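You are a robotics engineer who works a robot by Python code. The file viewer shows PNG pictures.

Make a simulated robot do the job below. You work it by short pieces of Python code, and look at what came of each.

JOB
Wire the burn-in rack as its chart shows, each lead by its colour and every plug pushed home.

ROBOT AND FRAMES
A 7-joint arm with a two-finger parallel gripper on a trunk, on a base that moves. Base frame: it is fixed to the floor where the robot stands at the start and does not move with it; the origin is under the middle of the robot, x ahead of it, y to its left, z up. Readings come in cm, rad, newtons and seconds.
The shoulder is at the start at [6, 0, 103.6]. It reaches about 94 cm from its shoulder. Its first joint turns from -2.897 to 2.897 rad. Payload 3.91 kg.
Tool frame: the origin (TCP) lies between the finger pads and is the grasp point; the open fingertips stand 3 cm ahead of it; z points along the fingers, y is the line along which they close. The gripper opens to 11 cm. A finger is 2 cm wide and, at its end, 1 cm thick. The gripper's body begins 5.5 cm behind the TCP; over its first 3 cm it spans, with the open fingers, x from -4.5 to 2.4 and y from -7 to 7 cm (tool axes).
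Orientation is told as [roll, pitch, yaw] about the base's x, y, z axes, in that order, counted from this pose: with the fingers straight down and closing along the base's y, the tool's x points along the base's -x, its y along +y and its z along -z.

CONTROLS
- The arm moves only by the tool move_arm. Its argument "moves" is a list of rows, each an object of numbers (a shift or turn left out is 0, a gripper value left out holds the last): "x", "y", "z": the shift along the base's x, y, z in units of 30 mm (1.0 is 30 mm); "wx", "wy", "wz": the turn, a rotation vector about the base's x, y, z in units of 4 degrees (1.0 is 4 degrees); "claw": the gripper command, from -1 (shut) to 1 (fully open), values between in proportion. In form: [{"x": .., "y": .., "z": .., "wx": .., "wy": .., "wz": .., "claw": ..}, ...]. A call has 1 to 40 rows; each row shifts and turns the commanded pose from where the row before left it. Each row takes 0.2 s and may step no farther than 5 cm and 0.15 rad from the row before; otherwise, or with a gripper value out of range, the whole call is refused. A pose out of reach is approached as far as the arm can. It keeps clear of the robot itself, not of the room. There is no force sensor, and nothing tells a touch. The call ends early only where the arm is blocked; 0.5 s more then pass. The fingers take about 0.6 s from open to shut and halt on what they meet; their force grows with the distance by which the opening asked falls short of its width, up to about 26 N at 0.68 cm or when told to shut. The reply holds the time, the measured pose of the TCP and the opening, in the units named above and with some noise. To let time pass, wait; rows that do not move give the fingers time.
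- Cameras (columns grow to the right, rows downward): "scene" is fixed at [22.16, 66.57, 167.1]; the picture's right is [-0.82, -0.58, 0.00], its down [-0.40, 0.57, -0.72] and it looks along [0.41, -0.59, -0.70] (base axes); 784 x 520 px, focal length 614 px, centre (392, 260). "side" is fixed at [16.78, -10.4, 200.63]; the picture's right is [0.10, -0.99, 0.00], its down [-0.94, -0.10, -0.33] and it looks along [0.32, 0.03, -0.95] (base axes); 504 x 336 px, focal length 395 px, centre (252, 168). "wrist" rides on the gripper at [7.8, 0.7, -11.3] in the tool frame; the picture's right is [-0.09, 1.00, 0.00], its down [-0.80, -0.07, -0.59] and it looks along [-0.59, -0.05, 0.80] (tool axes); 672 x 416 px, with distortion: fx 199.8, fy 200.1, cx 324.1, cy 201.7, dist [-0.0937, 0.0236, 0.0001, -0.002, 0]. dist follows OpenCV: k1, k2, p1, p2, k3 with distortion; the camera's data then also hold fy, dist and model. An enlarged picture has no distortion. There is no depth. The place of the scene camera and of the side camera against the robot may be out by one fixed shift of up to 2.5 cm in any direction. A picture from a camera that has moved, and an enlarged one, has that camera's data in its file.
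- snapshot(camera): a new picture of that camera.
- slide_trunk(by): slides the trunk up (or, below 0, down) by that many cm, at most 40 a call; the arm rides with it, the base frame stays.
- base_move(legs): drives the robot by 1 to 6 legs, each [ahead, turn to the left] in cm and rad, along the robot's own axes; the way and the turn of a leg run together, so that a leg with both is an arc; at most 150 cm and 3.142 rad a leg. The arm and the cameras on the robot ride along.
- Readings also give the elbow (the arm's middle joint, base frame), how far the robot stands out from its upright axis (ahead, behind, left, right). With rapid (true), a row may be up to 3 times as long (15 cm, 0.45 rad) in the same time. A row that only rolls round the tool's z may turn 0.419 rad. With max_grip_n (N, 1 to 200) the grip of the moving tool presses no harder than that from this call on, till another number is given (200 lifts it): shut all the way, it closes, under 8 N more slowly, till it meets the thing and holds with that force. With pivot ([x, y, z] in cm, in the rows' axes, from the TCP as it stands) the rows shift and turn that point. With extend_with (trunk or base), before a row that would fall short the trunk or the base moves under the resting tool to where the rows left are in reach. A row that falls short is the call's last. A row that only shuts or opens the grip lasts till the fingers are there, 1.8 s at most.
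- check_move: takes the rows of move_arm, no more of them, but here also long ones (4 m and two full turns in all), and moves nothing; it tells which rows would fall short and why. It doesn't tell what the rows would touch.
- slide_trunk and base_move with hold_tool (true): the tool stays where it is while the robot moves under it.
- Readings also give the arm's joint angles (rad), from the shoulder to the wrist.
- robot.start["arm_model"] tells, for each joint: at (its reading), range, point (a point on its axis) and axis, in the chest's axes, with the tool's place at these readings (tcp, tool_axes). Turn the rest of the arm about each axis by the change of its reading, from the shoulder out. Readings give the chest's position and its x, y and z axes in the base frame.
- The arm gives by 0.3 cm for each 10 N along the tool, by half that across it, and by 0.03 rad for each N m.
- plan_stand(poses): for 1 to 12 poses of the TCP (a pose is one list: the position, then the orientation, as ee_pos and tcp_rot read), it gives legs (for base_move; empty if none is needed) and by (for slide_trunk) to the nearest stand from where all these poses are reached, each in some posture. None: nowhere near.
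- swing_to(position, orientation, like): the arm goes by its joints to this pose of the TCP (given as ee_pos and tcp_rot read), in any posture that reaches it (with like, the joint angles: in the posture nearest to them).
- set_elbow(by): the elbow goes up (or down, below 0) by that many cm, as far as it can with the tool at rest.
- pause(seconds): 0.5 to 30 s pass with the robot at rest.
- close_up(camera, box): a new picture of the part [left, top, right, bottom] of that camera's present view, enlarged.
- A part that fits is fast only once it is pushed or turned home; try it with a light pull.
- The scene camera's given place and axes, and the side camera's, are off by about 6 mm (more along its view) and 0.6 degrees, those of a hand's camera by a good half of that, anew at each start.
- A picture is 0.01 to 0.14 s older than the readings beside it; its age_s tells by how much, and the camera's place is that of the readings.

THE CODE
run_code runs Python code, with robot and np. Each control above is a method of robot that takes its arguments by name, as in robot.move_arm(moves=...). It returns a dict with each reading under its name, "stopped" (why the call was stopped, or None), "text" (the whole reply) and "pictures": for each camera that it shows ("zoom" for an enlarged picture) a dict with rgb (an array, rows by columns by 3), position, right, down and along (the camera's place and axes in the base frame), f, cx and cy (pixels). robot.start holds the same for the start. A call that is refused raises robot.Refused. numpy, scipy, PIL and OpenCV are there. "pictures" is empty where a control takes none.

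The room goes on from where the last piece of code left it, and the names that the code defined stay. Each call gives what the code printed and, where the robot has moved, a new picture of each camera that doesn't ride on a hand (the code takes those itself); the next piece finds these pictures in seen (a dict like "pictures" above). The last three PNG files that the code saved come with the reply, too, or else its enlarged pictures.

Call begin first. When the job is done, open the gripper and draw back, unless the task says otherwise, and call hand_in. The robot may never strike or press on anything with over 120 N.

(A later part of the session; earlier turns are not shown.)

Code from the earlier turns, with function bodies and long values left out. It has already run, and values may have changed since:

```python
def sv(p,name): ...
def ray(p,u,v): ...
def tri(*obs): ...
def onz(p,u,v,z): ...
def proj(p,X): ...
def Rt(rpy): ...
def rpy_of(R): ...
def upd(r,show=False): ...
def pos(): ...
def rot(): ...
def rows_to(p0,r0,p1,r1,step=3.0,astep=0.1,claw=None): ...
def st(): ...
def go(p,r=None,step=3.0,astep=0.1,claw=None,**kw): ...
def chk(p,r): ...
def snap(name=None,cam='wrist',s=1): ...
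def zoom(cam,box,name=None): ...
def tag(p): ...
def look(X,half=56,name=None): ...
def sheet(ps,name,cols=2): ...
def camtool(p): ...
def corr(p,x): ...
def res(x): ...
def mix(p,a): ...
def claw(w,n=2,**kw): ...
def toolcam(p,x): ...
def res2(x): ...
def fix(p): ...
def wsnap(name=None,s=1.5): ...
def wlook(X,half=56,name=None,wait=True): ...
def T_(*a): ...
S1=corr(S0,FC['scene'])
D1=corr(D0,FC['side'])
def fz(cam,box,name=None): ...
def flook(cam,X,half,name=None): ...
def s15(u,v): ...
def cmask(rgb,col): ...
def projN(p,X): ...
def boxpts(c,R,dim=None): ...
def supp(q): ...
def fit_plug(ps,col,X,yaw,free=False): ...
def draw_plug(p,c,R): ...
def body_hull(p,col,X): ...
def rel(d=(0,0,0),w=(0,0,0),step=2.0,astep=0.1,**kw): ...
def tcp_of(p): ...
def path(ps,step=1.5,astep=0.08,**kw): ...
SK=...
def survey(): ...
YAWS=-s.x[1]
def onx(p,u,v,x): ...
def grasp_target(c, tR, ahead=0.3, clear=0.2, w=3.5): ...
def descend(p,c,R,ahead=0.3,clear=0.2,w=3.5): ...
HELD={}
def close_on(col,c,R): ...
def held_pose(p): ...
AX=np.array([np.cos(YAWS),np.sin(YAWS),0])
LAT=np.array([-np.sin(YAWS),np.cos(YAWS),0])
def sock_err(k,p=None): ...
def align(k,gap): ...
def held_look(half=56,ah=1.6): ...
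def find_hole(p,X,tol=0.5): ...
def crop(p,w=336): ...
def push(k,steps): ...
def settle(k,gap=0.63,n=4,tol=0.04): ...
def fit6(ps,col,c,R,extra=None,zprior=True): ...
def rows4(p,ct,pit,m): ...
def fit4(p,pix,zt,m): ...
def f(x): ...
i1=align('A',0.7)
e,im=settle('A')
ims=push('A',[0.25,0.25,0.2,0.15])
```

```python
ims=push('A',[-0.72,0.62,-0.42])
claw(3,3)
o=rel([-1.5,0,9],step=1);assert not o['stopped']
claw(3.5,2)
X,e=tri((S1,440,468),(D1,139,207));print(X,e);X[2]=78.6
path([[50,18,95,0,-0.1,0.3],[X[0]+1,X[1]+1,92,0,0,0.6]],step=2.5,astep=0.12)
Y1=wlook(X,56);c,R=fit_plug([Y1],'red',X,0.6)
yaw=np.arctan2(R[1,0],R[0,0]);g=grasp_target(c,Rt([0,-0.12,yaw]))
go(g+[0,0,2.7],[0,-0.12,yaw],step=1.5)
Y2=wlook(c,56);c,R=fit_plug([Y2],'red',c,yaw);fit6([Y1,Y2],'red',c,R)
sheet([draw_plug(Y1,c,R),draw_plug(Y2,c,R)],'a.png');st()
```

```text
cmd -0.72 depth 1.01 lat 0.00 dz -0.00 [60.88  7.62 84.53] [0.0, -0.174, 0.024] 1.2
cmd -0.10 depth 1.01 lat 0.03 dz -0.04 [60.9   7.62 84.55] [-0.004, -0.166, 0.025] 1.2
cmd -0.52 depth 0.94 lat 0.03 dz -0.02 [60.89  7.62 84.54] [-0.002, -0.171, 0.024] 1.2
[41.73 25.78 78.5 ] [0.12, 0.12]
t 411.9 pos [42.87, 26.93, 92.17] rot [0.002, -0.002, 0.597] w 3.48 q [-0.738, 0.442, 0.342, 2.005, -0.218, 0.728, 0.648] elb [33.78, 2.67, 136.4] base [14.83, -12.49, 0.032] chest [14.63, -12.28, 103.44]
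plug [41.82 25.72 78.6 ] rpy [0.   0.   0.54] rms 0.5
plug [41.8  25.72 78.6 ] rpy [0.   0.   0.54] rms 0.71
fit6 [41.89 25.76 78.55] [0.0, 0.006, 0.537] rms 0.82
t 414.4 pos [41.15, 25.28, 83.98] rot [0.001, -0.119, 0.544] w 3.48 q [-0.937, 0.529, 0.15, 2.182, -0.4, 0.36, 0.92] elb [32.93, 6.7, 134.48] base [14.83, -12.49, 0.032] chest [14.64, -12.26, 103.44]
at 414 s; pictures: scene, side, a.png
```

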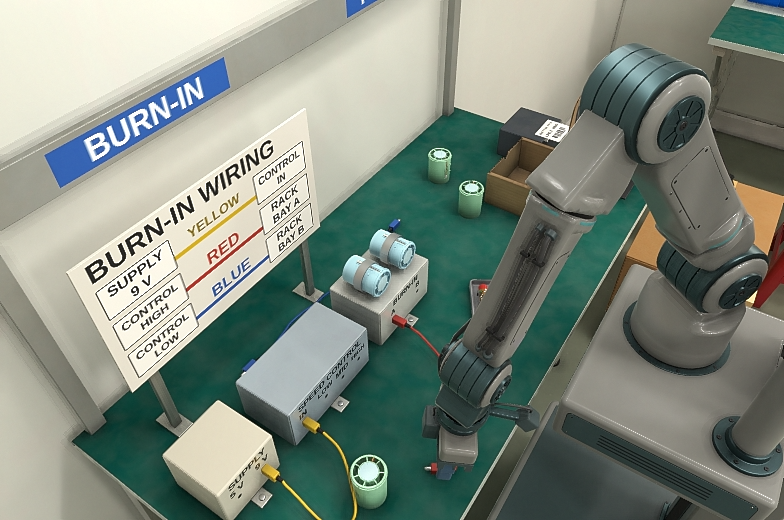

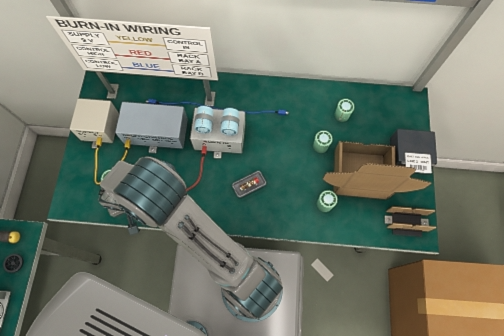

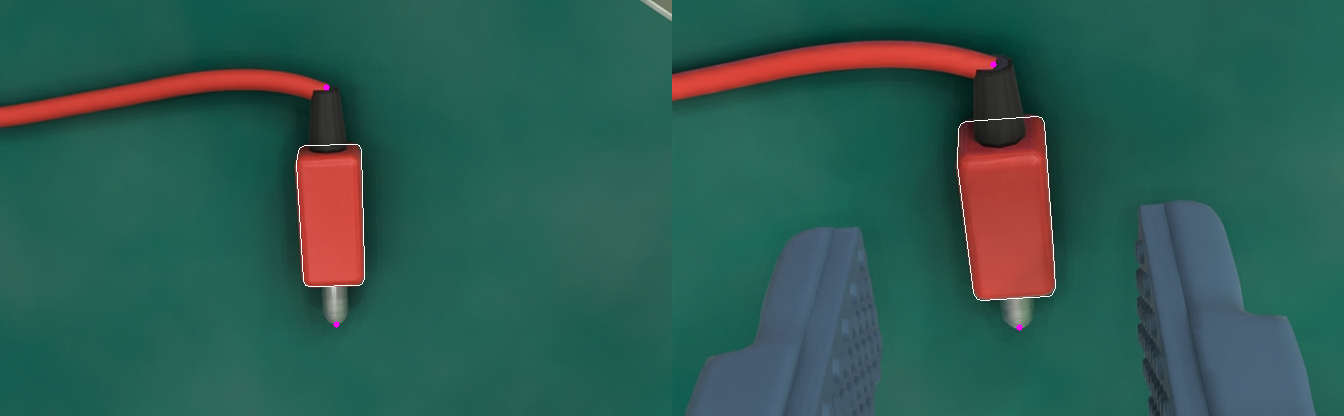

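```python
descend(Y2,c,R,ahead=0.35,clear=0.15)
p0=close_on('red',c,R);HELD['c'][1]=-0.03
rel([0.3,-0.3,2.5],step=1)
p1=held_look(ah=0)
pit=-np.arcsin(HELD['a'][2])
path([[48,21,86,0,pit,0.45],[54,18.5,86,0,pit,0.3],[58.2,18.1,84.8,0,pit,YAWS]],step=0.8,astep=0.06)
upd(robot.pause(seconds=1))
i1=align('HIGH',0.7);e,im=settle('HIGH');st()
sheet([p0,draw_plug(p1,*held_pose(p1)),i1,im],'a.png')
```

```text
d [ 0.1   0.06 -2.71] dyaw -0.008
t 416.0 pos [41.29, 25.3, 81.17] rot [0.0, -0.119, 0.536] w 3.48 q [-0.976, 0.595, 0.101, 2.176, -0.422, 0.295, 0.953] elb [33.01, 9.05, 133.08] base [14.83, -12.49, 0.032] chest [14.64, -12.25, 103.44]
plug [41.77 25.68 78.6 ] rpy [0.   0.   0.53] rms 0.99
in tool [-0.28  0.03  2.68] [-0.99 -0.    0.12]
t 417.7 pos [41.3, 25.32, 81.18] rot [0.0, -0.119, 0.536] w 1.19 q [-0.976, 0.595, 0.103, 2.176, -0.422, 0.295, 0.953] elb [33.37, 8.76, 132.79] base [14.83, -12.49, 0.032] chest [14.64, -12.26, 103.44]
t 424.6 pos [58.22, 18.12, 84.8] rot [0.002, -0.118, 0.019] w 1.19 q [-0.63, 0.593, 0.058, 1.99, -0.236, 0.476, 0.894] elb [39.81, 3.31, 132.76] base [14.83, -12.49, 0.032] chest [14.64, -12.26, 103.44]
HIGH seen-map [0.   0.03 0.  ] gap 1.67 lat 0.039 dz -0.289 axis [1.   0.02 0.  ]
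HIGH seen-map [0.01 0.01 0.01] gap 0.65 lat -0.000 dz -0.041 axis [1.   0.02 0.  ]
HIGH seen-map [0.04 0.04 0.04] gap 0.50 lat 0.010 dz -0.014 axis [1.   0.02 0.  ]
t 428.4 pos [59.33, 18.21, 84.68] rot [0.0, -0.12, 0.021] w 1.19 q [-0.613, 0.614, 0.059, 1.958, -0.234, 0.485, 0.874] elb [40.43, 3.19, 132.5] base [14.83, -12.49, 0.032] chest [14.64, -12.26, 103.44]
at 428 s; pictures: scene, side, a.png
```

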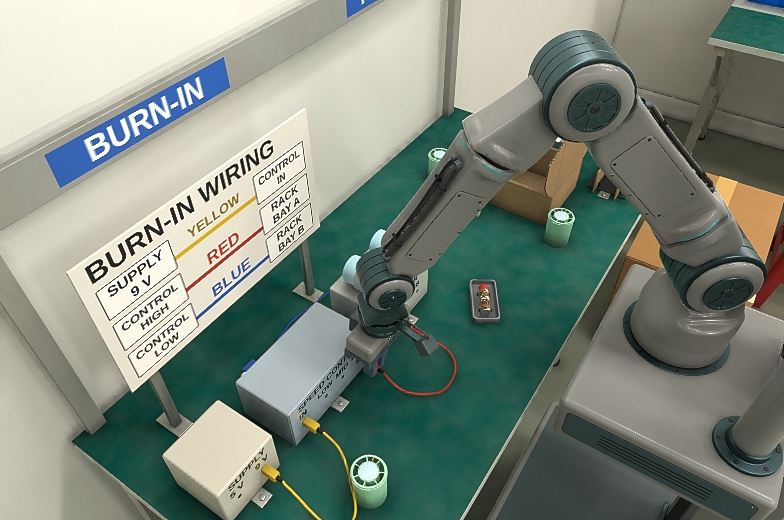

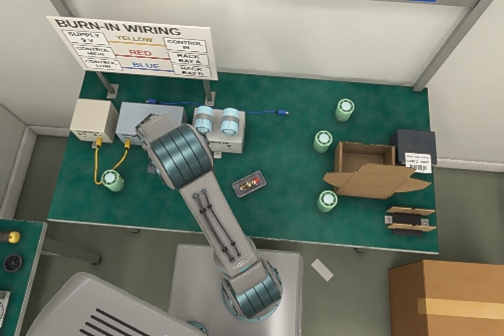

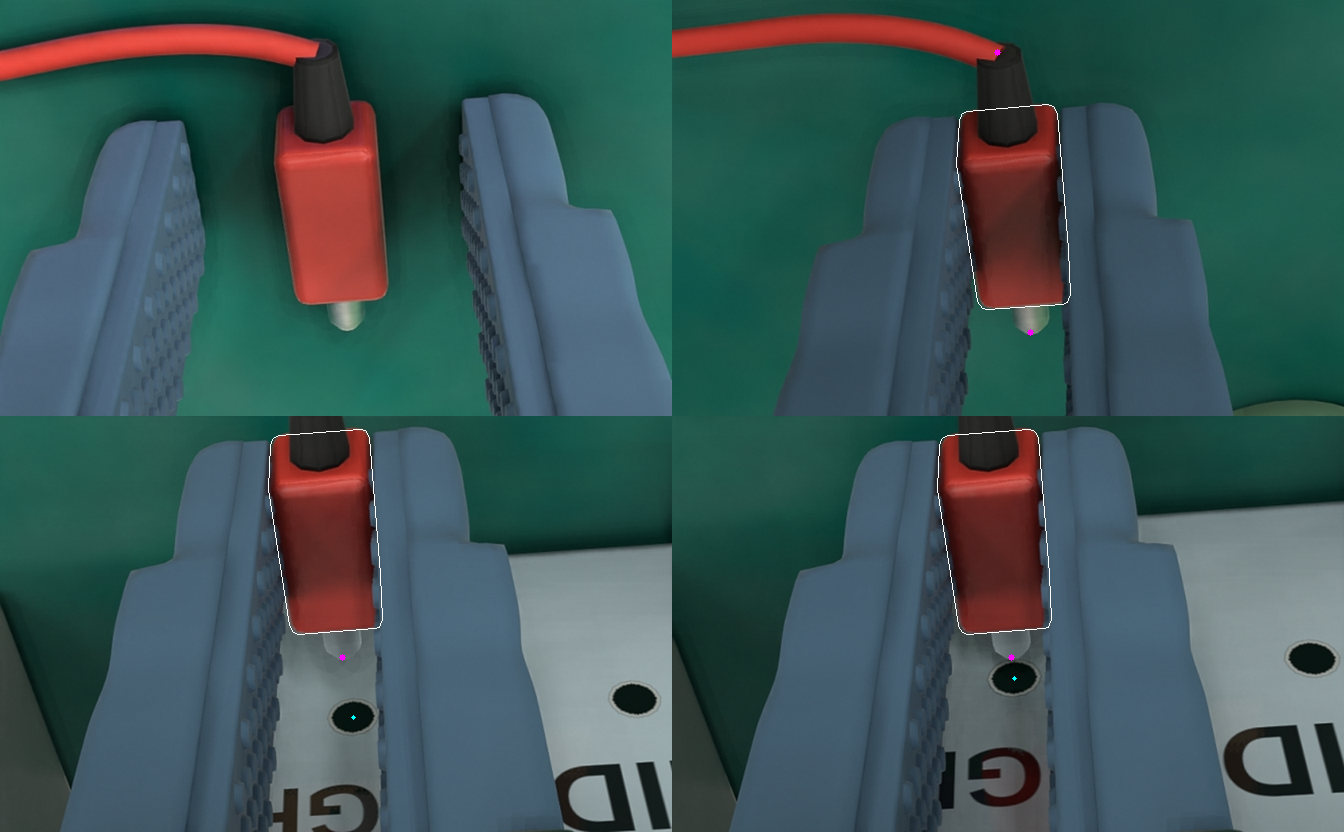

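```python
ims=push('HIGH',[e@AX-0.05,0.3,0.3,0.25])
sheet(ims,'a.png',4)
```

```text
cmd 0.45 depth -0.20 lat 0.06 dz 0.06 [59.62 18.16 84.5 ] [0.0, -0.12, 0.021] 1.19
cmd 0.75 depth 0.06 lat 0.03 dz -0.06 [59.92 18.13 84.57] [0.001, -0.118, 0.019] 1.19
cmd 1.05 depth 0.21 lat 0.03 dz -0.13 [59.99 18.08 84.73] [0.003, -0.116, 0.021] 1.19
cmd 1.30 depth 0.36 lat 0.03 dz -0.07 [60.19 18.14 84.65] [0.001, -0.116, 0.022] 1.19
at 433 s; pictures: scene, side, a.png
```

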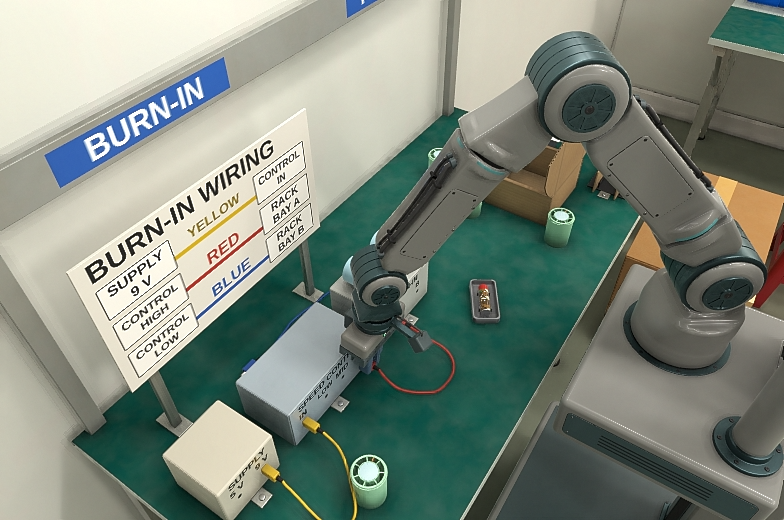

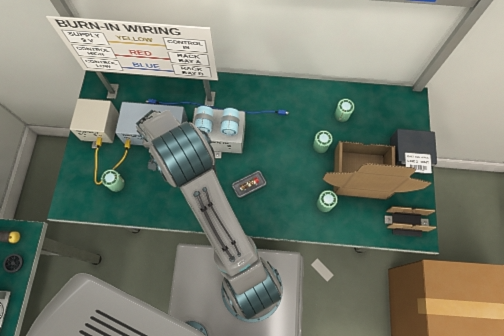

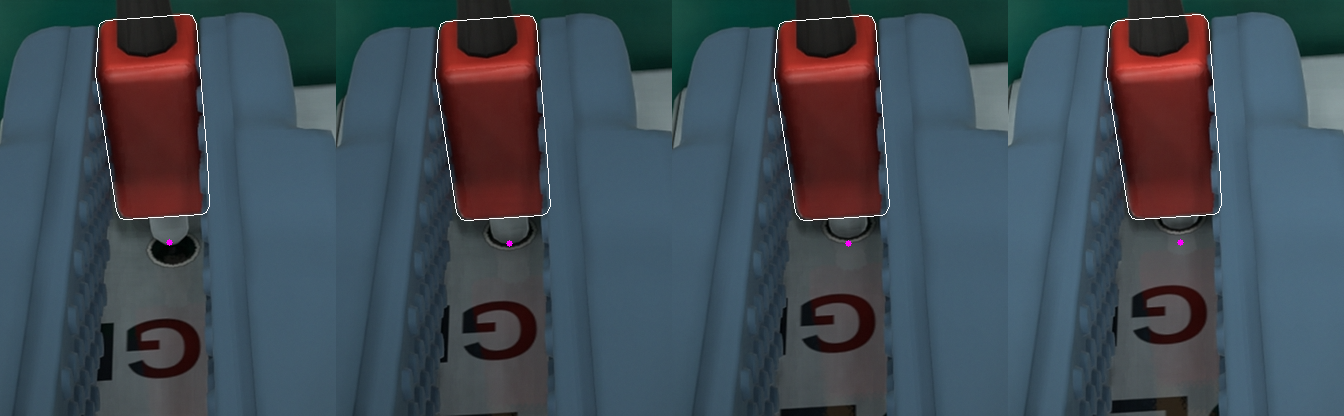

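```python
ims=push('HIGH',[0.25,0.25,0.2,0.2])
sheet(ims,'a.png',4)
```

```text
cmd 0.25 depth 0.53 lat 0.01 dz -0.07 [60.45 18.13 84.64] [-0.001, -0.109, 0.023] 1.19
cmd 0.50 depth 0.83 lat -0.00 dz -0.01 [60.7  18.19 84.51] [0.0, -0.112, 0.023] 1.19
cmd 0.70 depth 0.95 lat 0.08 dz -0.04 [60.83 18.03 84.65] [-0.001, -0.108, 0.022] 1.19
cmd 0.90 depth 1.01 lat 0.07 dz -0.03 [60.84 18.03 84.66] [-0.001, -0.107, 0.022] 1.19
at 438 s; pictures: scene, side, a.png
```

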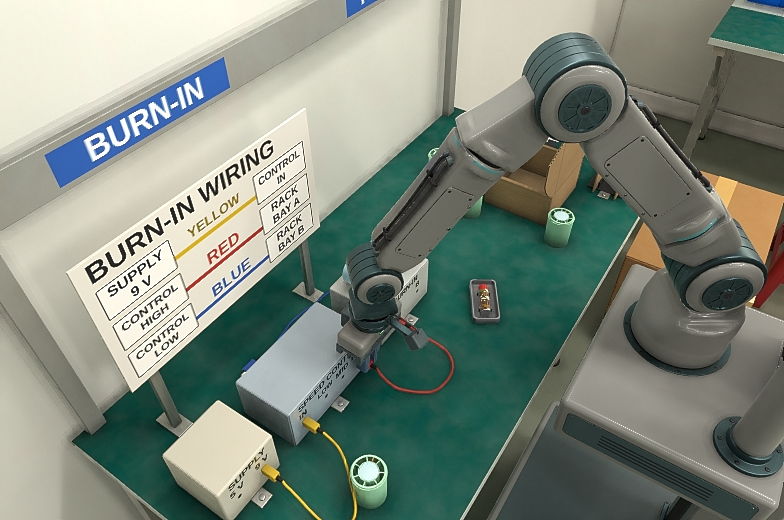

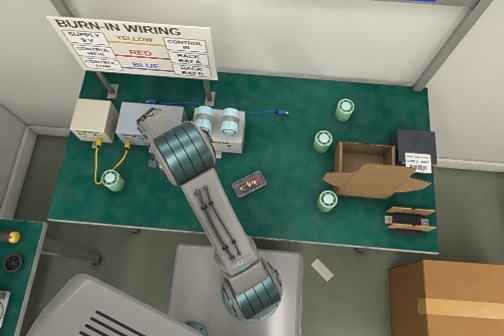

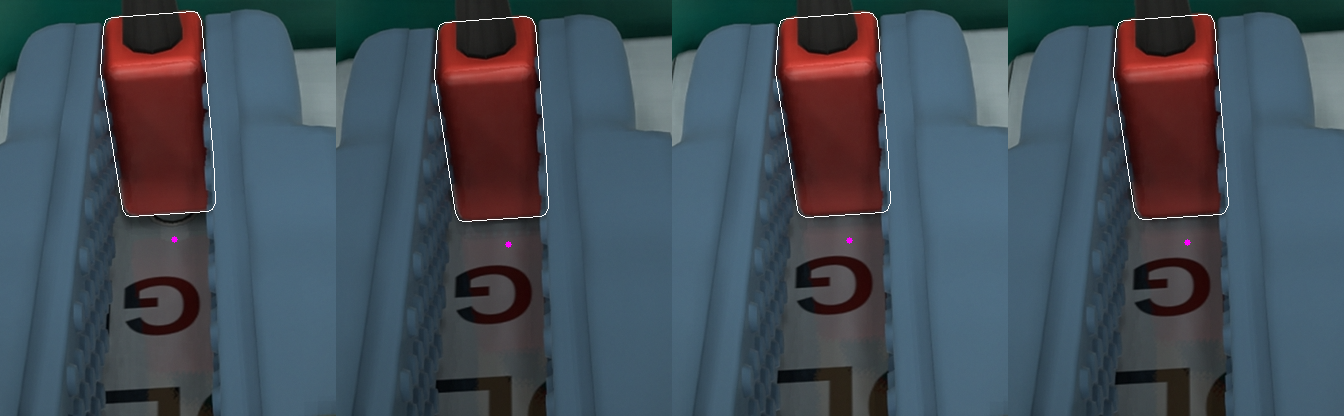

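```python
ims=push('HIGH',[-0.72,0.62,-0.42])
claw(3,3)
o=rel([-1.2,0,9],step=1);assert not o['stopped']
claw(3.5,2)
path([[58,14,103,0,0,0],[66,-12,103,0,0,-0.8],[79,-17,93,0,0,-1.57]],step=2.5,astep=0.12)
X=np.array([79.2,-16,78.6])
Y1=wlook(X,56);c,R=fit_plug([Y1],'blue',X,-1.57)
yaw=np.arctan2(R[1,0],R[0,0]);g=grasp_target(c,Rt([0,-0.18,yaw]))
go(g+[0,0,2.7],[0,-0.18,yaw],step=1.5)
Y2=wlook(c,56);c,R=fit_plug([Y2],'blue',c,yaw);fit6([Y1,Y2],'blue',c,R)
sheet([draw_plug(Y1,c,R),draw_plug(Y2,c,R)],'a.png');st()
```

```text
cmd -0.72 depth 0.92 lat 0.01 dz -0.05 [60.81 18.03 84.62] [0.002, -0.122, 0.02] 1.19
cmd -0.10 depth 0.99 lat 0.12 dz -0.03 [60.84 18.04 84.65] [-0.002, -0.113, 0.023] 1.19
cmd -0.52 depth 0.96 lat 0.12 dz -0.10 [60.82 18.04 84.63] [0.0, -0.116, 0.02] 1.19
t 451.7 pos [78.89, -16.85, 92.82] rot [-0.007, 0.0, -1.571] w 3.5 q [-0.075, 0.726, -0.295, 1.463, 0.232, 0.993, 1.325] elb [48.36, -9.78, 129.61] base [14.83, -12.49, 0.032] chest [14.84, -12.21, 103.45]
plug [ 79.26 -16.33  78.6 ] rpy [ 0.    0.   -1.63] rms 3.36
plug [ 79.08 -16.59  78.6 ] rpy [ 0.    0.   -1.55] rms 7.68
fit6 [ 79.18 -16.33  78.95] [-0.064, 0.44, -1.611] rms 4.04
t 454.3 pos [79.46, -15.55, 84.09] rot [0.001, -0.181, -1.639] w 3.5 q [-0.202, 0.885, -0.361, 1.48, 0.133, 0.826, 1.548] elb [51.71, -5.97, 124.88] base [14.83, -12.49, 0.032] chest [14.88, -12.21, 103.47]
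at 454 s; pictures: scene, side, a.png
```

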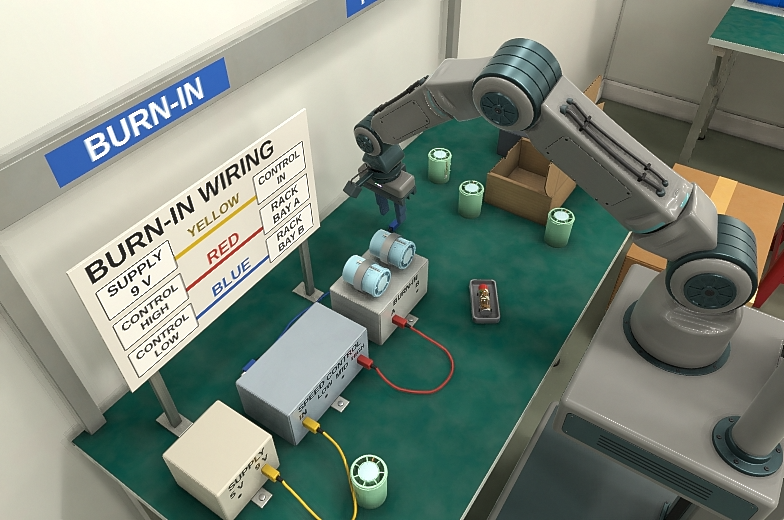

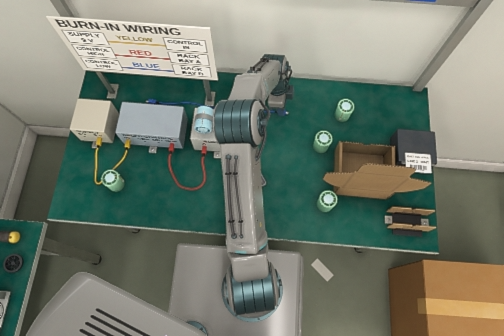

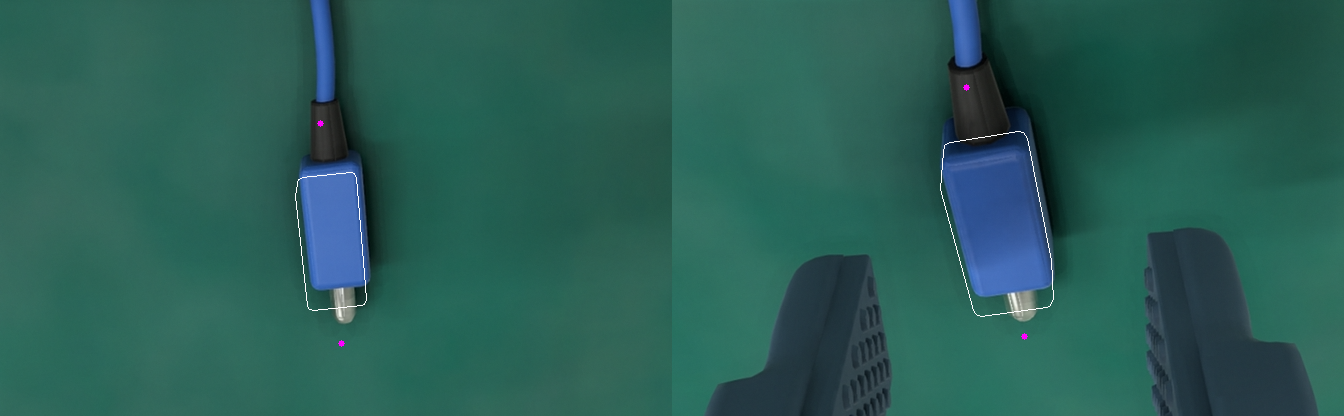

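```python
_cm=cmask
def cmask(rgb,col):
    if col!='blue': return _cm(rgb,col)
    r,g,b=[rgb[...,i].astype(int) for i in range(3)]
    return ((b>g+8)&(b>r+18)&(b>1.25*g)).astype(np.uint8)
c,R=fit_plug([Y1],'blue',X,-1.55);c,R=fit_plug([Y2],'blue',c,-1.55);fit6([Y1,Y2],'blue',c,R)
sheet([draw_plug(Y1,c,R),draw_plug(Y2,c,R)],'a.png')
```

```text
plug [ 79.2  -16.17  78.6 ] rpy [ 0.    0.   -1.56] rms 0.57
plug [ 79.15 -16.19  78.6 ] rpy [ 0.    0.   -1.56] rms 0.54
fit6 [ 79.16 -16.23  78.58] [-0.0, 0.0, -1.558] rms 0.61
at 454 s; pictures: a.png
```

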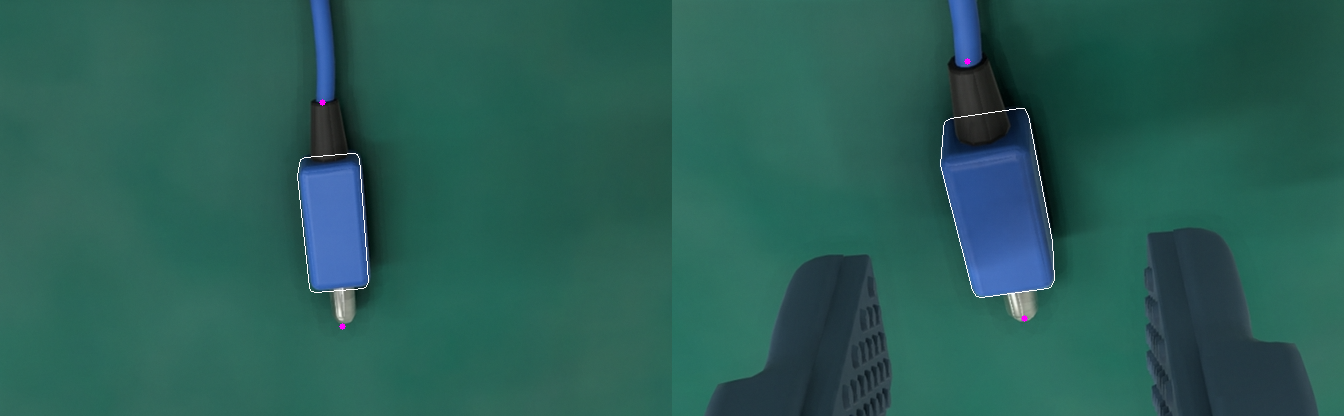

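```python
descend(Y2,c,R,ahead=0.35,clear=0.15)
p0=close_on('blue',c,R);HELD['c'][1]=-0.03
rel([0,-0.5,2.5],step=1)
p1=held_look(ah=0)
PT=[[78.5,-21,89,0,-0.18,-1.56],[78,-26,100,0.1,-0.18,-1.56],[77.5,-28,112,0.25,-0.15,-1.56],[76,-27,123,0.35,-0.1,-1.56],[72,-24,133,0.35,-0.1,-1.56]]
rows=[];p_=pos();r0=rot()
for q in PT: rows+=rows_to(p_,r0,q[:3],q[3:],5,0.2);p_,r0=np.array(q[:3]),np.array(q[3:])
print(robot.check_move(moves=rows)['text'])
path(PT[:2],step=0.9)
sheet([p0,draw_plug(p1,*held_pose(p1))],'a.png');w=wsnap('b.png')
```

```text
d [-0.29  0.21 -2.84] dyaw 0.08
t 456.1 pos [79.02, -15.3, 81.34] rot [0.001, -0.183, -1.555] w 3.5 q [-0.19, 0.916, -0.335, 1.508, 0.12, 0.749, 1.48] elb [52.46, -5.86, 123.88] base [14.83, -12.49, 0.032] chest [14.87, -12.21, 103.47]
plug [ 79.13 -16.15  78.6 ] rpy [ 0.    0.   -1.56] rms 0.86
in tool [-0.17  0.04  2.83] [-0.98 -0.01  0.18]
t 457.7 pos [79.06, -15.33, 81.33] rot [0.001, -0.183, -1.553] w 1.16 q [-0.19, 0.916, -0.335, 1.506, 0.122, 0.75, 1.478] elb [52.45, -6.15, 123.69] base [14.83, -12.49, 0.032] chest [14.88, -12.21, 103.47]
every row is in reach
t 464.4 pos [78.05, -26.1, 100.01] rot [0.094, -0.176, -1.568] w 1.16 q [-0.042, 0.604, -0.391, 1.489, 0.086, 0.953, 1.276] elb [45.11, -11.59, 132.74] base [14.83, -12.49, 0.032] chest [14.86, -12.22, 103.47]
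at 465 s; pictures: scene, side, a.png, b.png
```

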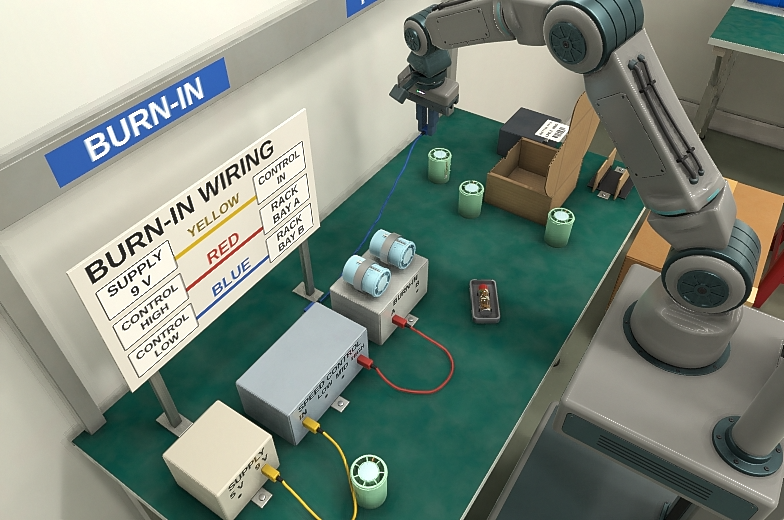

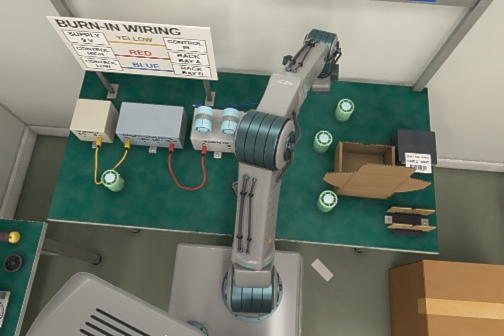

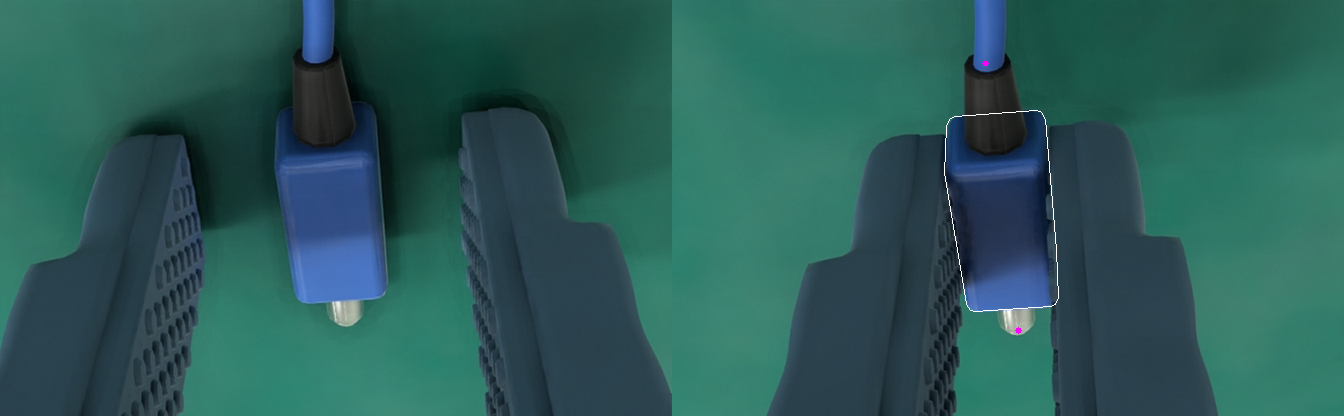

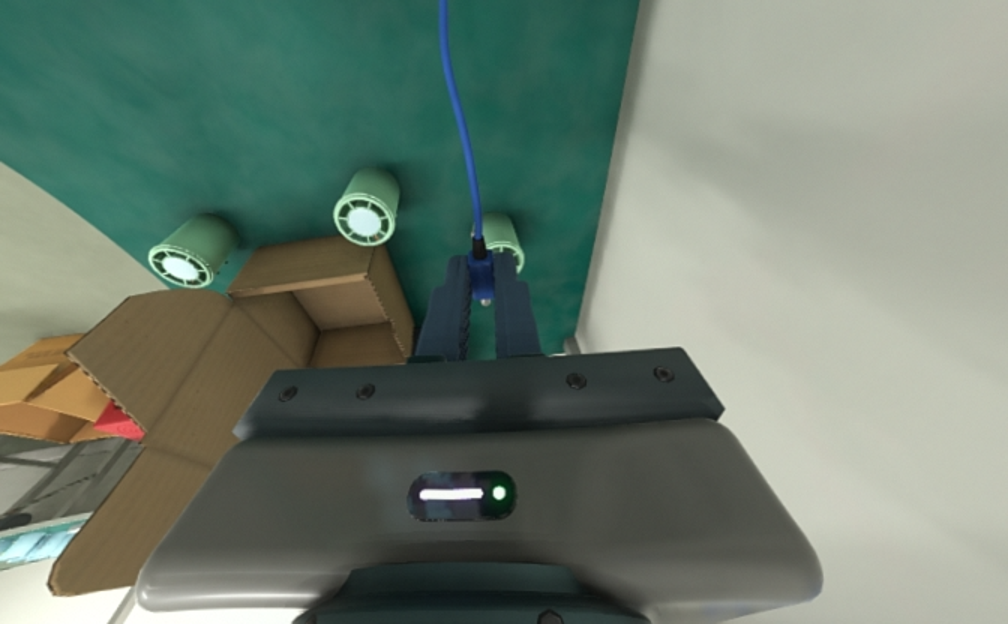

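```python
path([[77.7,-27,107,0.2,-0.16,-1.56]],step=0.7)
a=flook('side',[78,3,79],60)
path(PT[2:3],step=0.7)
b=flook('side',[78,3,79],60)
sheet([a,b],'a.png')
```

```text
t 467.3 pos [77.59, -26.84, 107.04] rot [0.202, -0.161, -1.557] w 1.16 q [-0.023, 0.478, -0.389, 1.489, 0.096, 0.967, 1.223] elb [41.52, -12.51, 135.56] base [14.83, -12.49, 0.032] chest [14.85, -12.22, 103.47]
t 469.5 pos [77.48, -28.14, 112.05] rot [0.248, -0.148, -1.559] w 1.16 q [0.012, 0.436, -0.387, 1.408, 0.119, 1.044, 1.183] elb [39.59, -13.01, 136.36] base [14.83, -12.49, 0.032] chest [14.86, -12.21, 103.47]
at 470 s; pictures: scene, side, a.png
```

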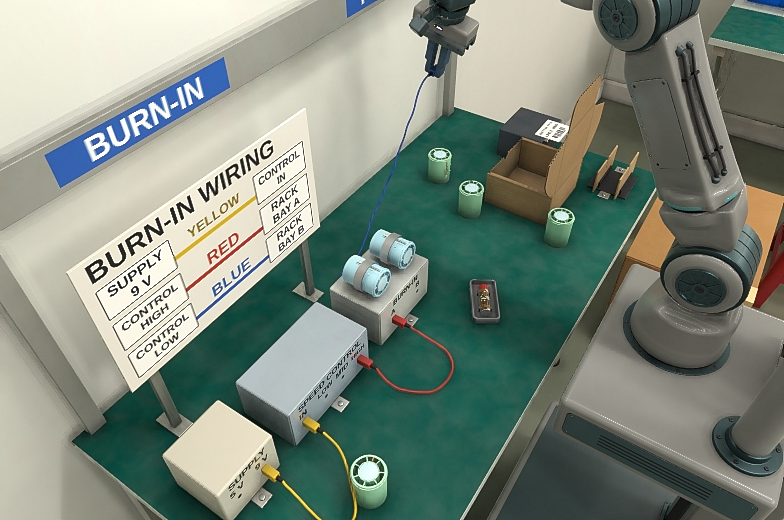

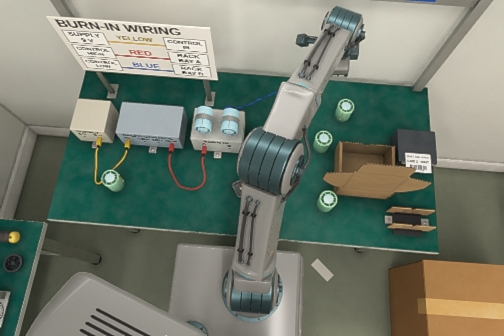

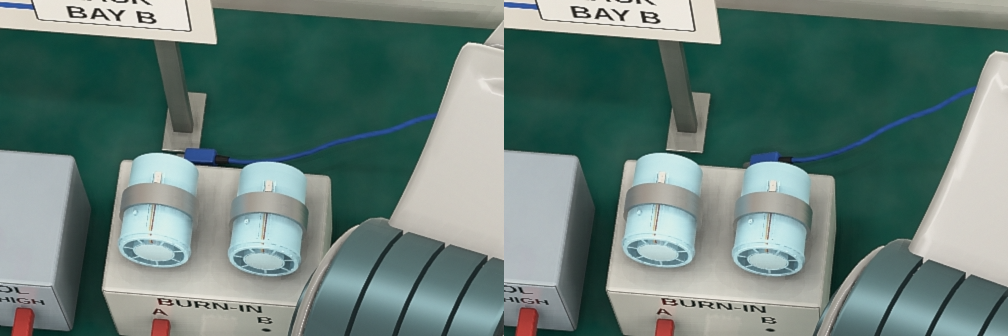

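```python
path(PT[3:],step=0.7)
upd(robot.pause(seconds=2))
a=flook('scene',[74,-17,90],80);b=flook('side',[74,-17,90],80)
sv(a,'a.png');sv(b,'b.png')
```

```text
t 476.6 pos [72.17, -24.0, 132.69] rot [0.353, -0.097, -1.563] w 1.16 q [-0.016, 0.248, -0.38, 1.082, 0.11, 1.461, 1.25] elb [33.75, -12.71, 139.11] base [14.83, -12.49, 0.032] chest [14.86, -12.22, 103.47]
at 479 s; pictures: scene, side, a.png, b.png
```

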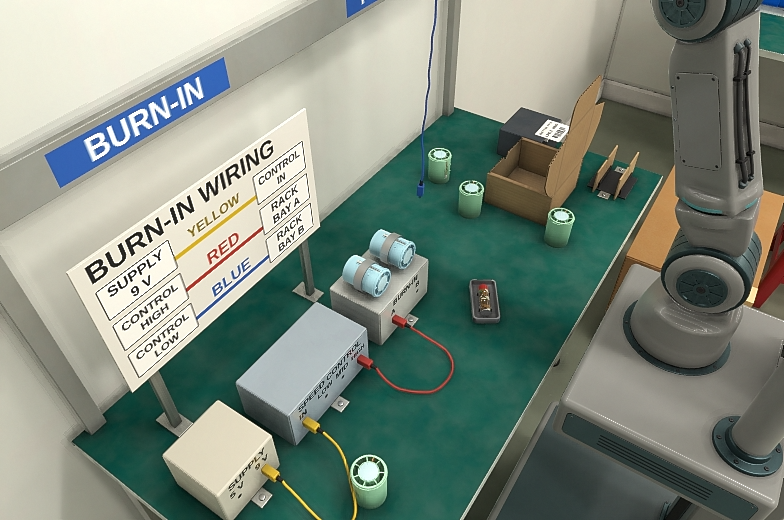

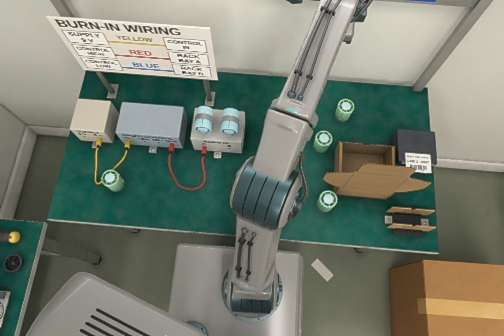

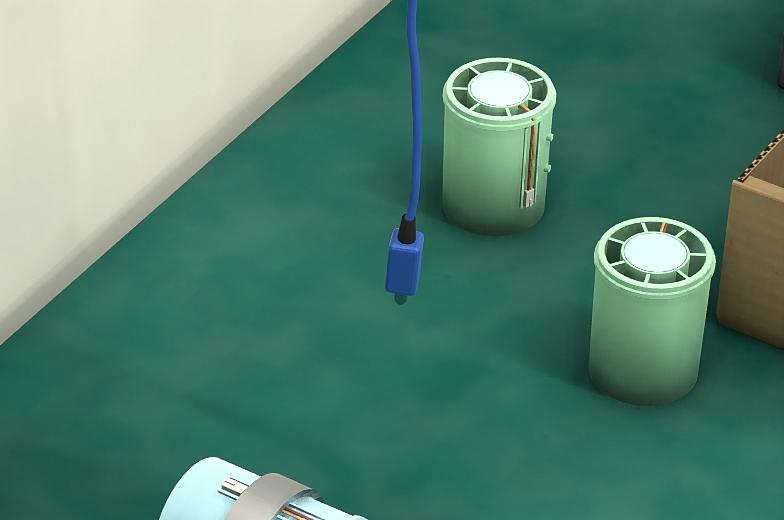

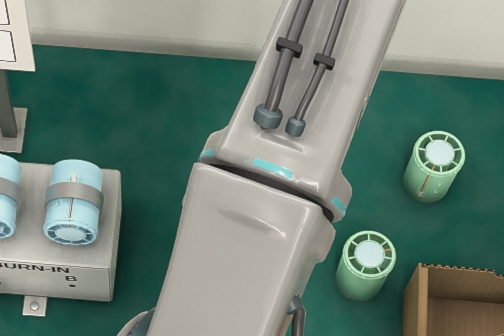

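```python
print(onx(S1,420,190,73))
path([[58,-21,133,0.2,-0.1,-1.5],[50,-5,133,0,-0.1,-1.4],[44.5,23.5,133,0,-0.1,-1.3]],step=1.1)
upd(robot.pause(seconds=2))
path([[44.5,23.5,126]],step=0.8)
upd(robot.pause(seconds=2))
w=wsnap('b.png');sv(flook('scene',[43,30,86],110),'a.png')
```

```text
[ 73.   -16.18  90.77]
t 491.1 pos [44.75, 23.62, 133.05] rot [0.005, -0.103, -1.3] w 1.16 q [-0.663, 0.229, 0.438, 1.068, -0.18, 1.936, 2.368] elb [28.56, -3.15, 139.7] base [14.83, -12.49, 0.032] chest [14.87, -12.19, 103.47]
t 495.5 pos [44.48, 23.51, 126.05] rot [0.005, -0.103, -1.302] w 1.16 q [-0.632, 0.159, 0.424, 1.365, -0.14, 1.703, 2.372] elb [27.0, -4.87, 140.61] base [14.83, -12.49, 0.032] chest [14.86, -12.21, 103.47]
at 498 s; pictures: scene, side, b.png, a.png
```

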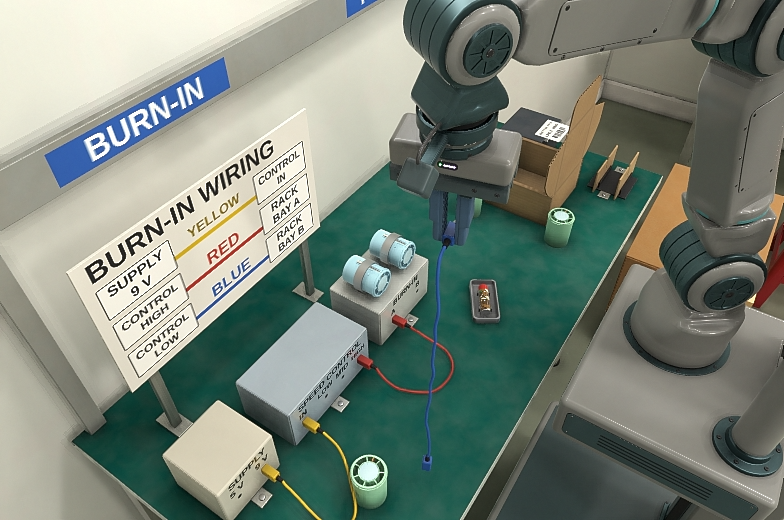

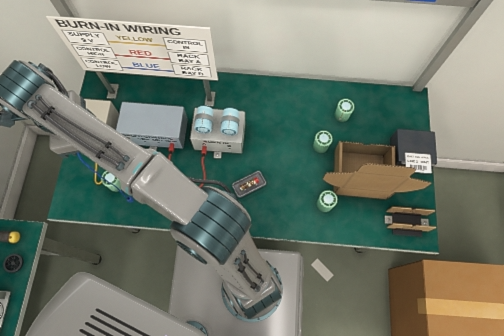

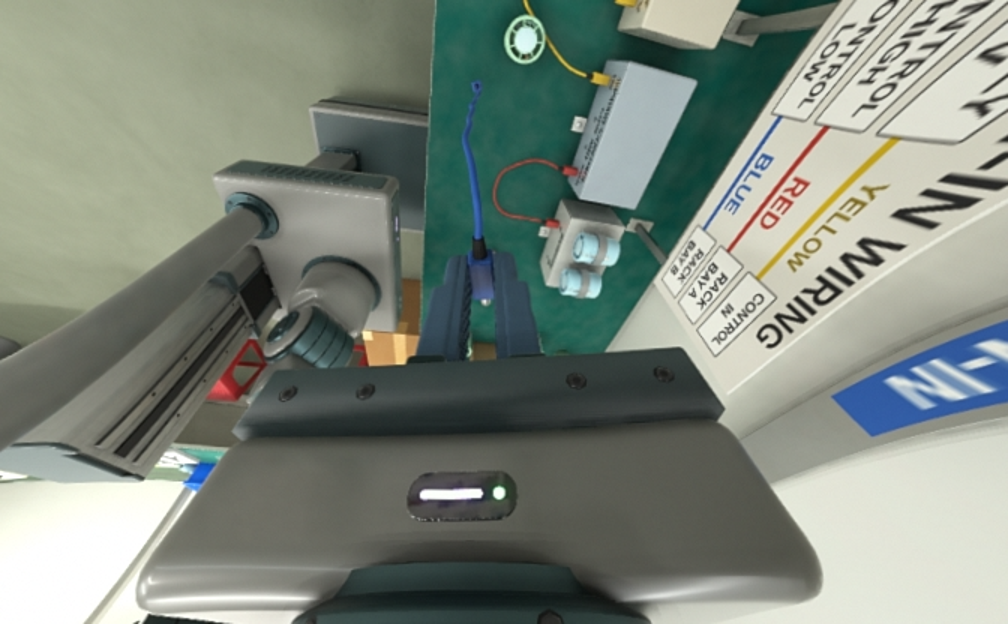

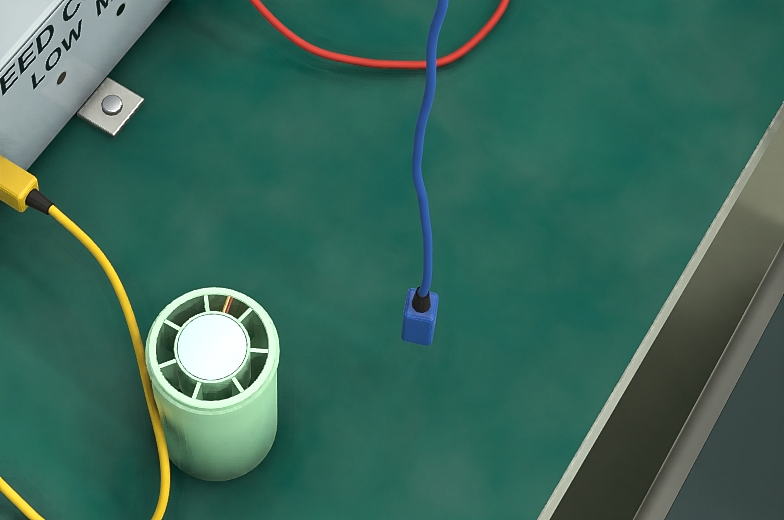

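```python
pit=-np.arcsin(HELD['a'][2])
path([[44.5,23,122.3,0,-0.1,-1.3],[45.5,13,119.5,0,-0.1,-1.3],[47.5,4,113,0,-0.12,-1.25],[50,-1.5,104,0,-0.15,-1.1]],step=0.9,astep=0.06)
a=flook('scene',[48,15,84],130)
path([[53,-2,94,0,pit,-0.8],[56,-1,88,0,pit,-0.4],[58.2,-0.4,85,0,pit,YAWS]],step=0.8,astep=0.06)
upd(robot.pause(seconds=1))
i1=align('B',0.7);e,im=settle('B');st()
sheet([i1,im,a['rgb'][60:476,:672],flook('scene',[48,15,82],130)['rgb'][60:476,:672]],'a.png')
```

```text
t 507.7 pos [49.65, -1.42, 103.98] rot [0.0, -0.153, -1.097] w 1.16 q [-0.326, -0.099, 0.086, 2.295, -0.176, 0.948, 1.644] elb [20.62, -11.81, 141.77] base [14.83, -12.49, 0.032] chest [14.86, -12.2, 103.47]
t 514.1 pos [58.32, -0.48, 85.01] rot [-0.003, -0.18, 0.021] w 1.16 q [-0.131, 0.443, 0.185, 2.327, -0.576, 0.246, 0.853] elb [40.0, -8.25, 136.3] base [14.83, -12.49, 0.032] chest [14.89, -12.21, 103.47]
B seen-map [-0.04  0.03 -0.05] gap 1.84 lat 0.098 dz -0.371 axis [ 1.    0.02 -0.  ]
B seen-map [0.   0.02 0.  ] gap 0.77 lat -0.064 dz -0.048 axis [ 1.    0.02 -0.  ]
B seen-map [0.   0.02 0.  ] gap 0.77 lat -0.065 dz -0.053 axis [ 1.    0.02 -0.  ]
B seen-map [0.03 0.01 0.03] gap 0.75 lat 0.065 dz -0.008 axis [ 1.    0.02 -0.  ]
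B seen-map [-0.    0.02 -0.01] gap 0.73 lat 0.058 dz 0.126 axis [ 1.    0.02 -0.  ]
t 520.3 pos [59.34, -0.31, 84.67] rot [-0.003, -0.18, 0.019] w 1.16 q [-0.126, 0.466, 0.188, 2.293, -0.571, 0.257, 0.843] elb [40.82, -8.11, 135.54] base [14.83, -12.49, 0.032] chest [14.88, -12.21, 103.47]
at 520 s; pictures: scene, side, a.png
```

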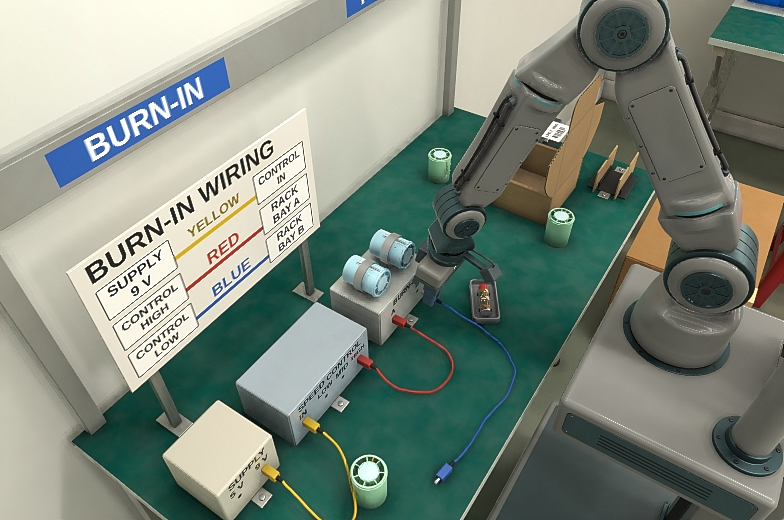

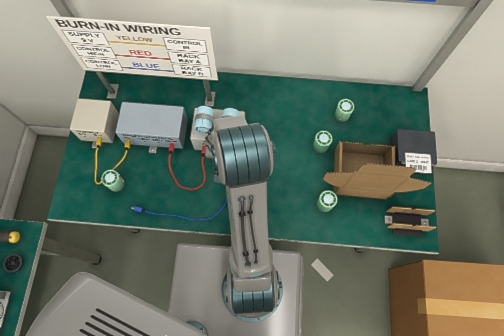

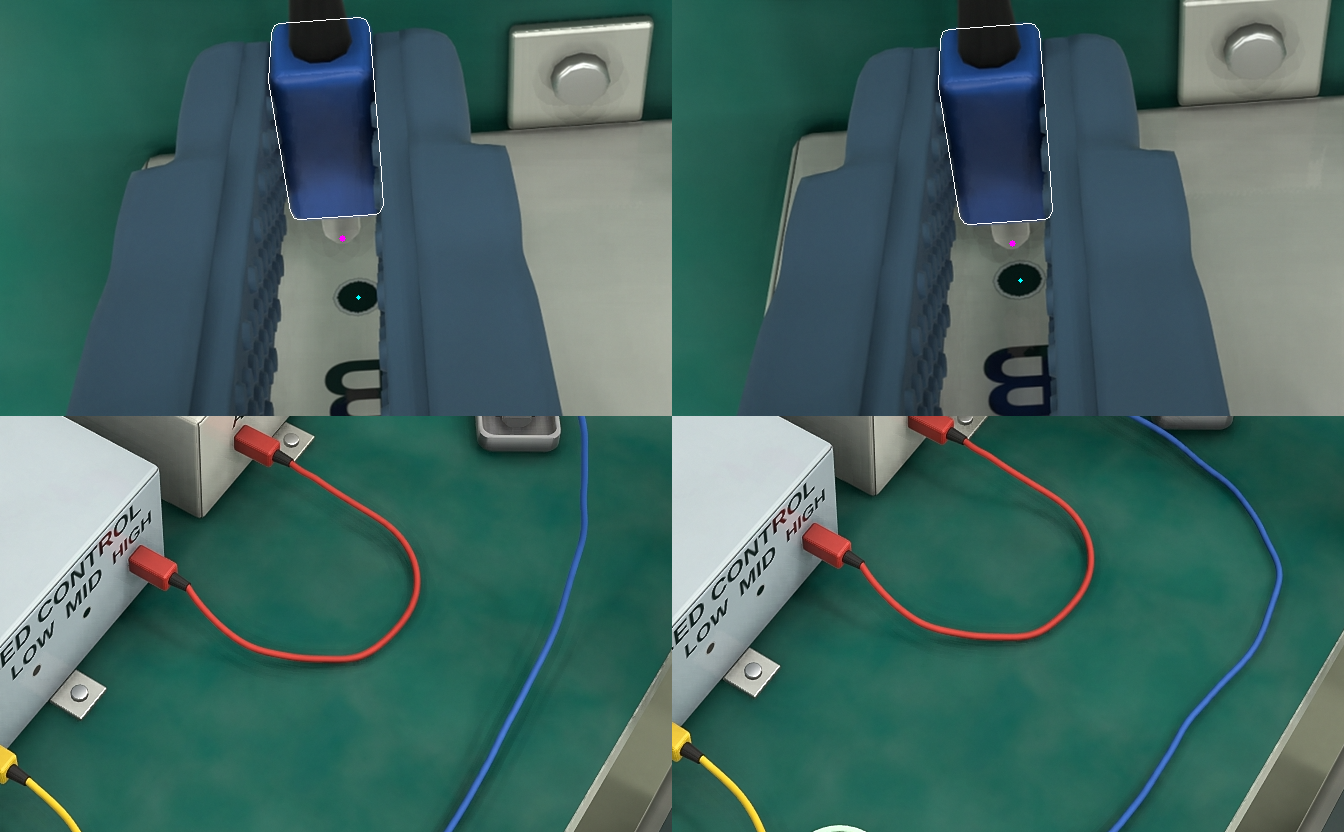

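```python
e,im=settle('B',n=3,tol=0.06);e,R,im,p=sock_err('B')
if abs(e@LAT)<0.08 and abs(e[2])<0.08:
    ims=push('B',[e@AX-0.08,0.3,0.3])
    sheet([crop({'rgb':im})]+ims,'a.png',4)
```

```text
B seen-map [-0.03 -0.08 -0.03] gap 0.71 lat -0.089 dz -0.065 axis [ 1.    0.02 -0.  ]
B seen-map [-0.04  0.06 -0.05] gap 0.81 lat -0.045 dz 0.037 axis [ 1.    0.02 -0.  ]
B seen-map [-0.04  0.06 -0.05] gap 0.80 lat -0.043 dz 0.034 axis [ 1.    0.02 -0.  ]
cmd 0.72 depth -0.03 lat 0.08 dz 0.11 [60.07 -0.38 84.53] [-0.003, -0.18, 0.019] 1.16
cmd 1.02 depth 0.20 lat -0.07 dz 0.05 [60.32 -0.2  84.67] [-0.001, -0.178, 0.021] 1.16
cmd 1.32 depth 0.34 lat -0.03 dz 0.01 [60.53 -0.35 84.69] [0.0, -0.176, 0.021] 1.16
at 526 s; pictures: scene, side, a.png
```

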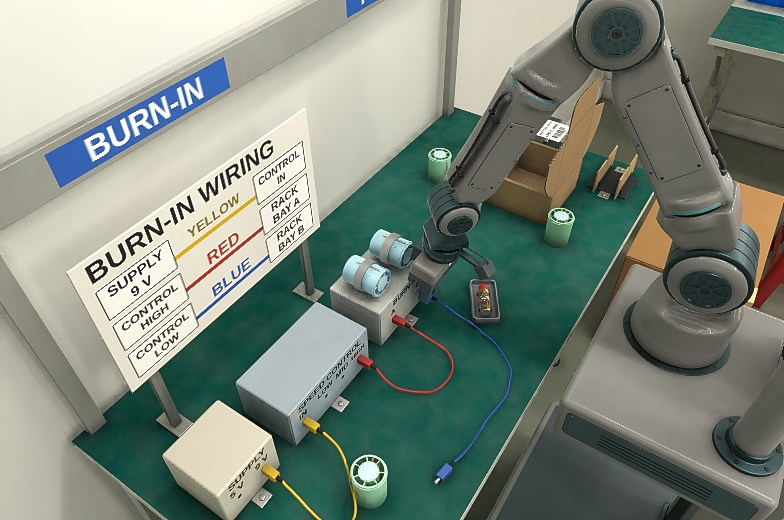

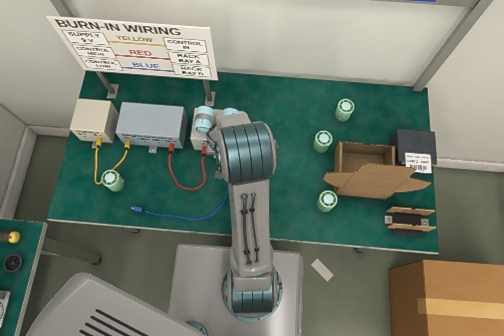

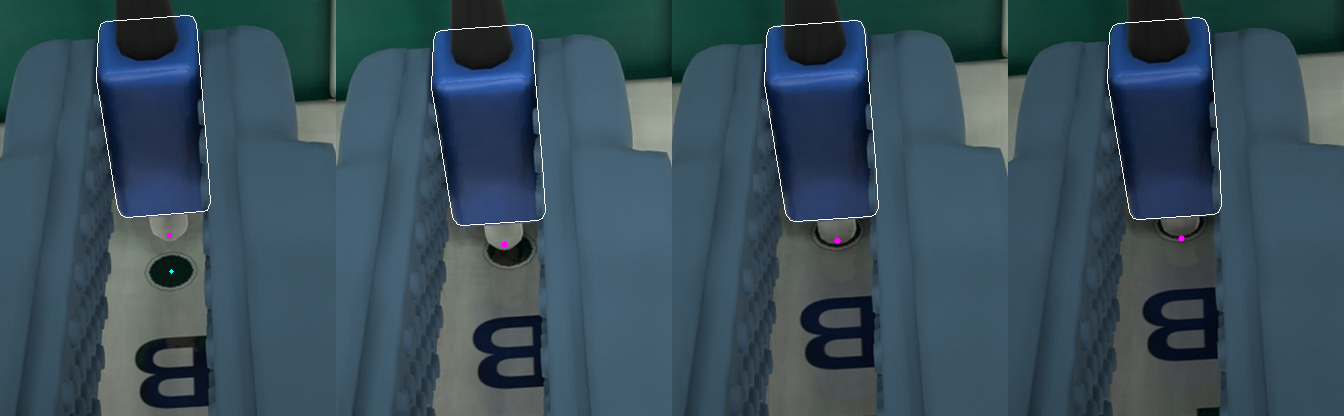

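```python
ims=push('B',[0.3,0.25,0.25,0.2])
sheet(ims,'a.png',4)
```

```text
cmd 0.30 depth 0.58 lat 0.02 dz 0.07 [60.77 -0.39 84.68] [-0.002, -0.171, 0.021] 1.16
cmd 0.55 depth 0.53 lat -0.03 dz 0.07 [60.78 -0.31 84.67] [-0.002, -0.168, 0.023] 1.16
cmd 0.80 depth 0.87 lat 0.02 dz 0.05 [61.05 -0.32 84.65] [-0.002, -0.169, 0.019] 1.16
cmd 1.00 depth 1.04 lat -0.02 dz 0.10 [61.15 -0.35 84.51] [-0.002, -0.167, 0.019] 1.16
at 531 s; pictures: scene, side, a.png
```

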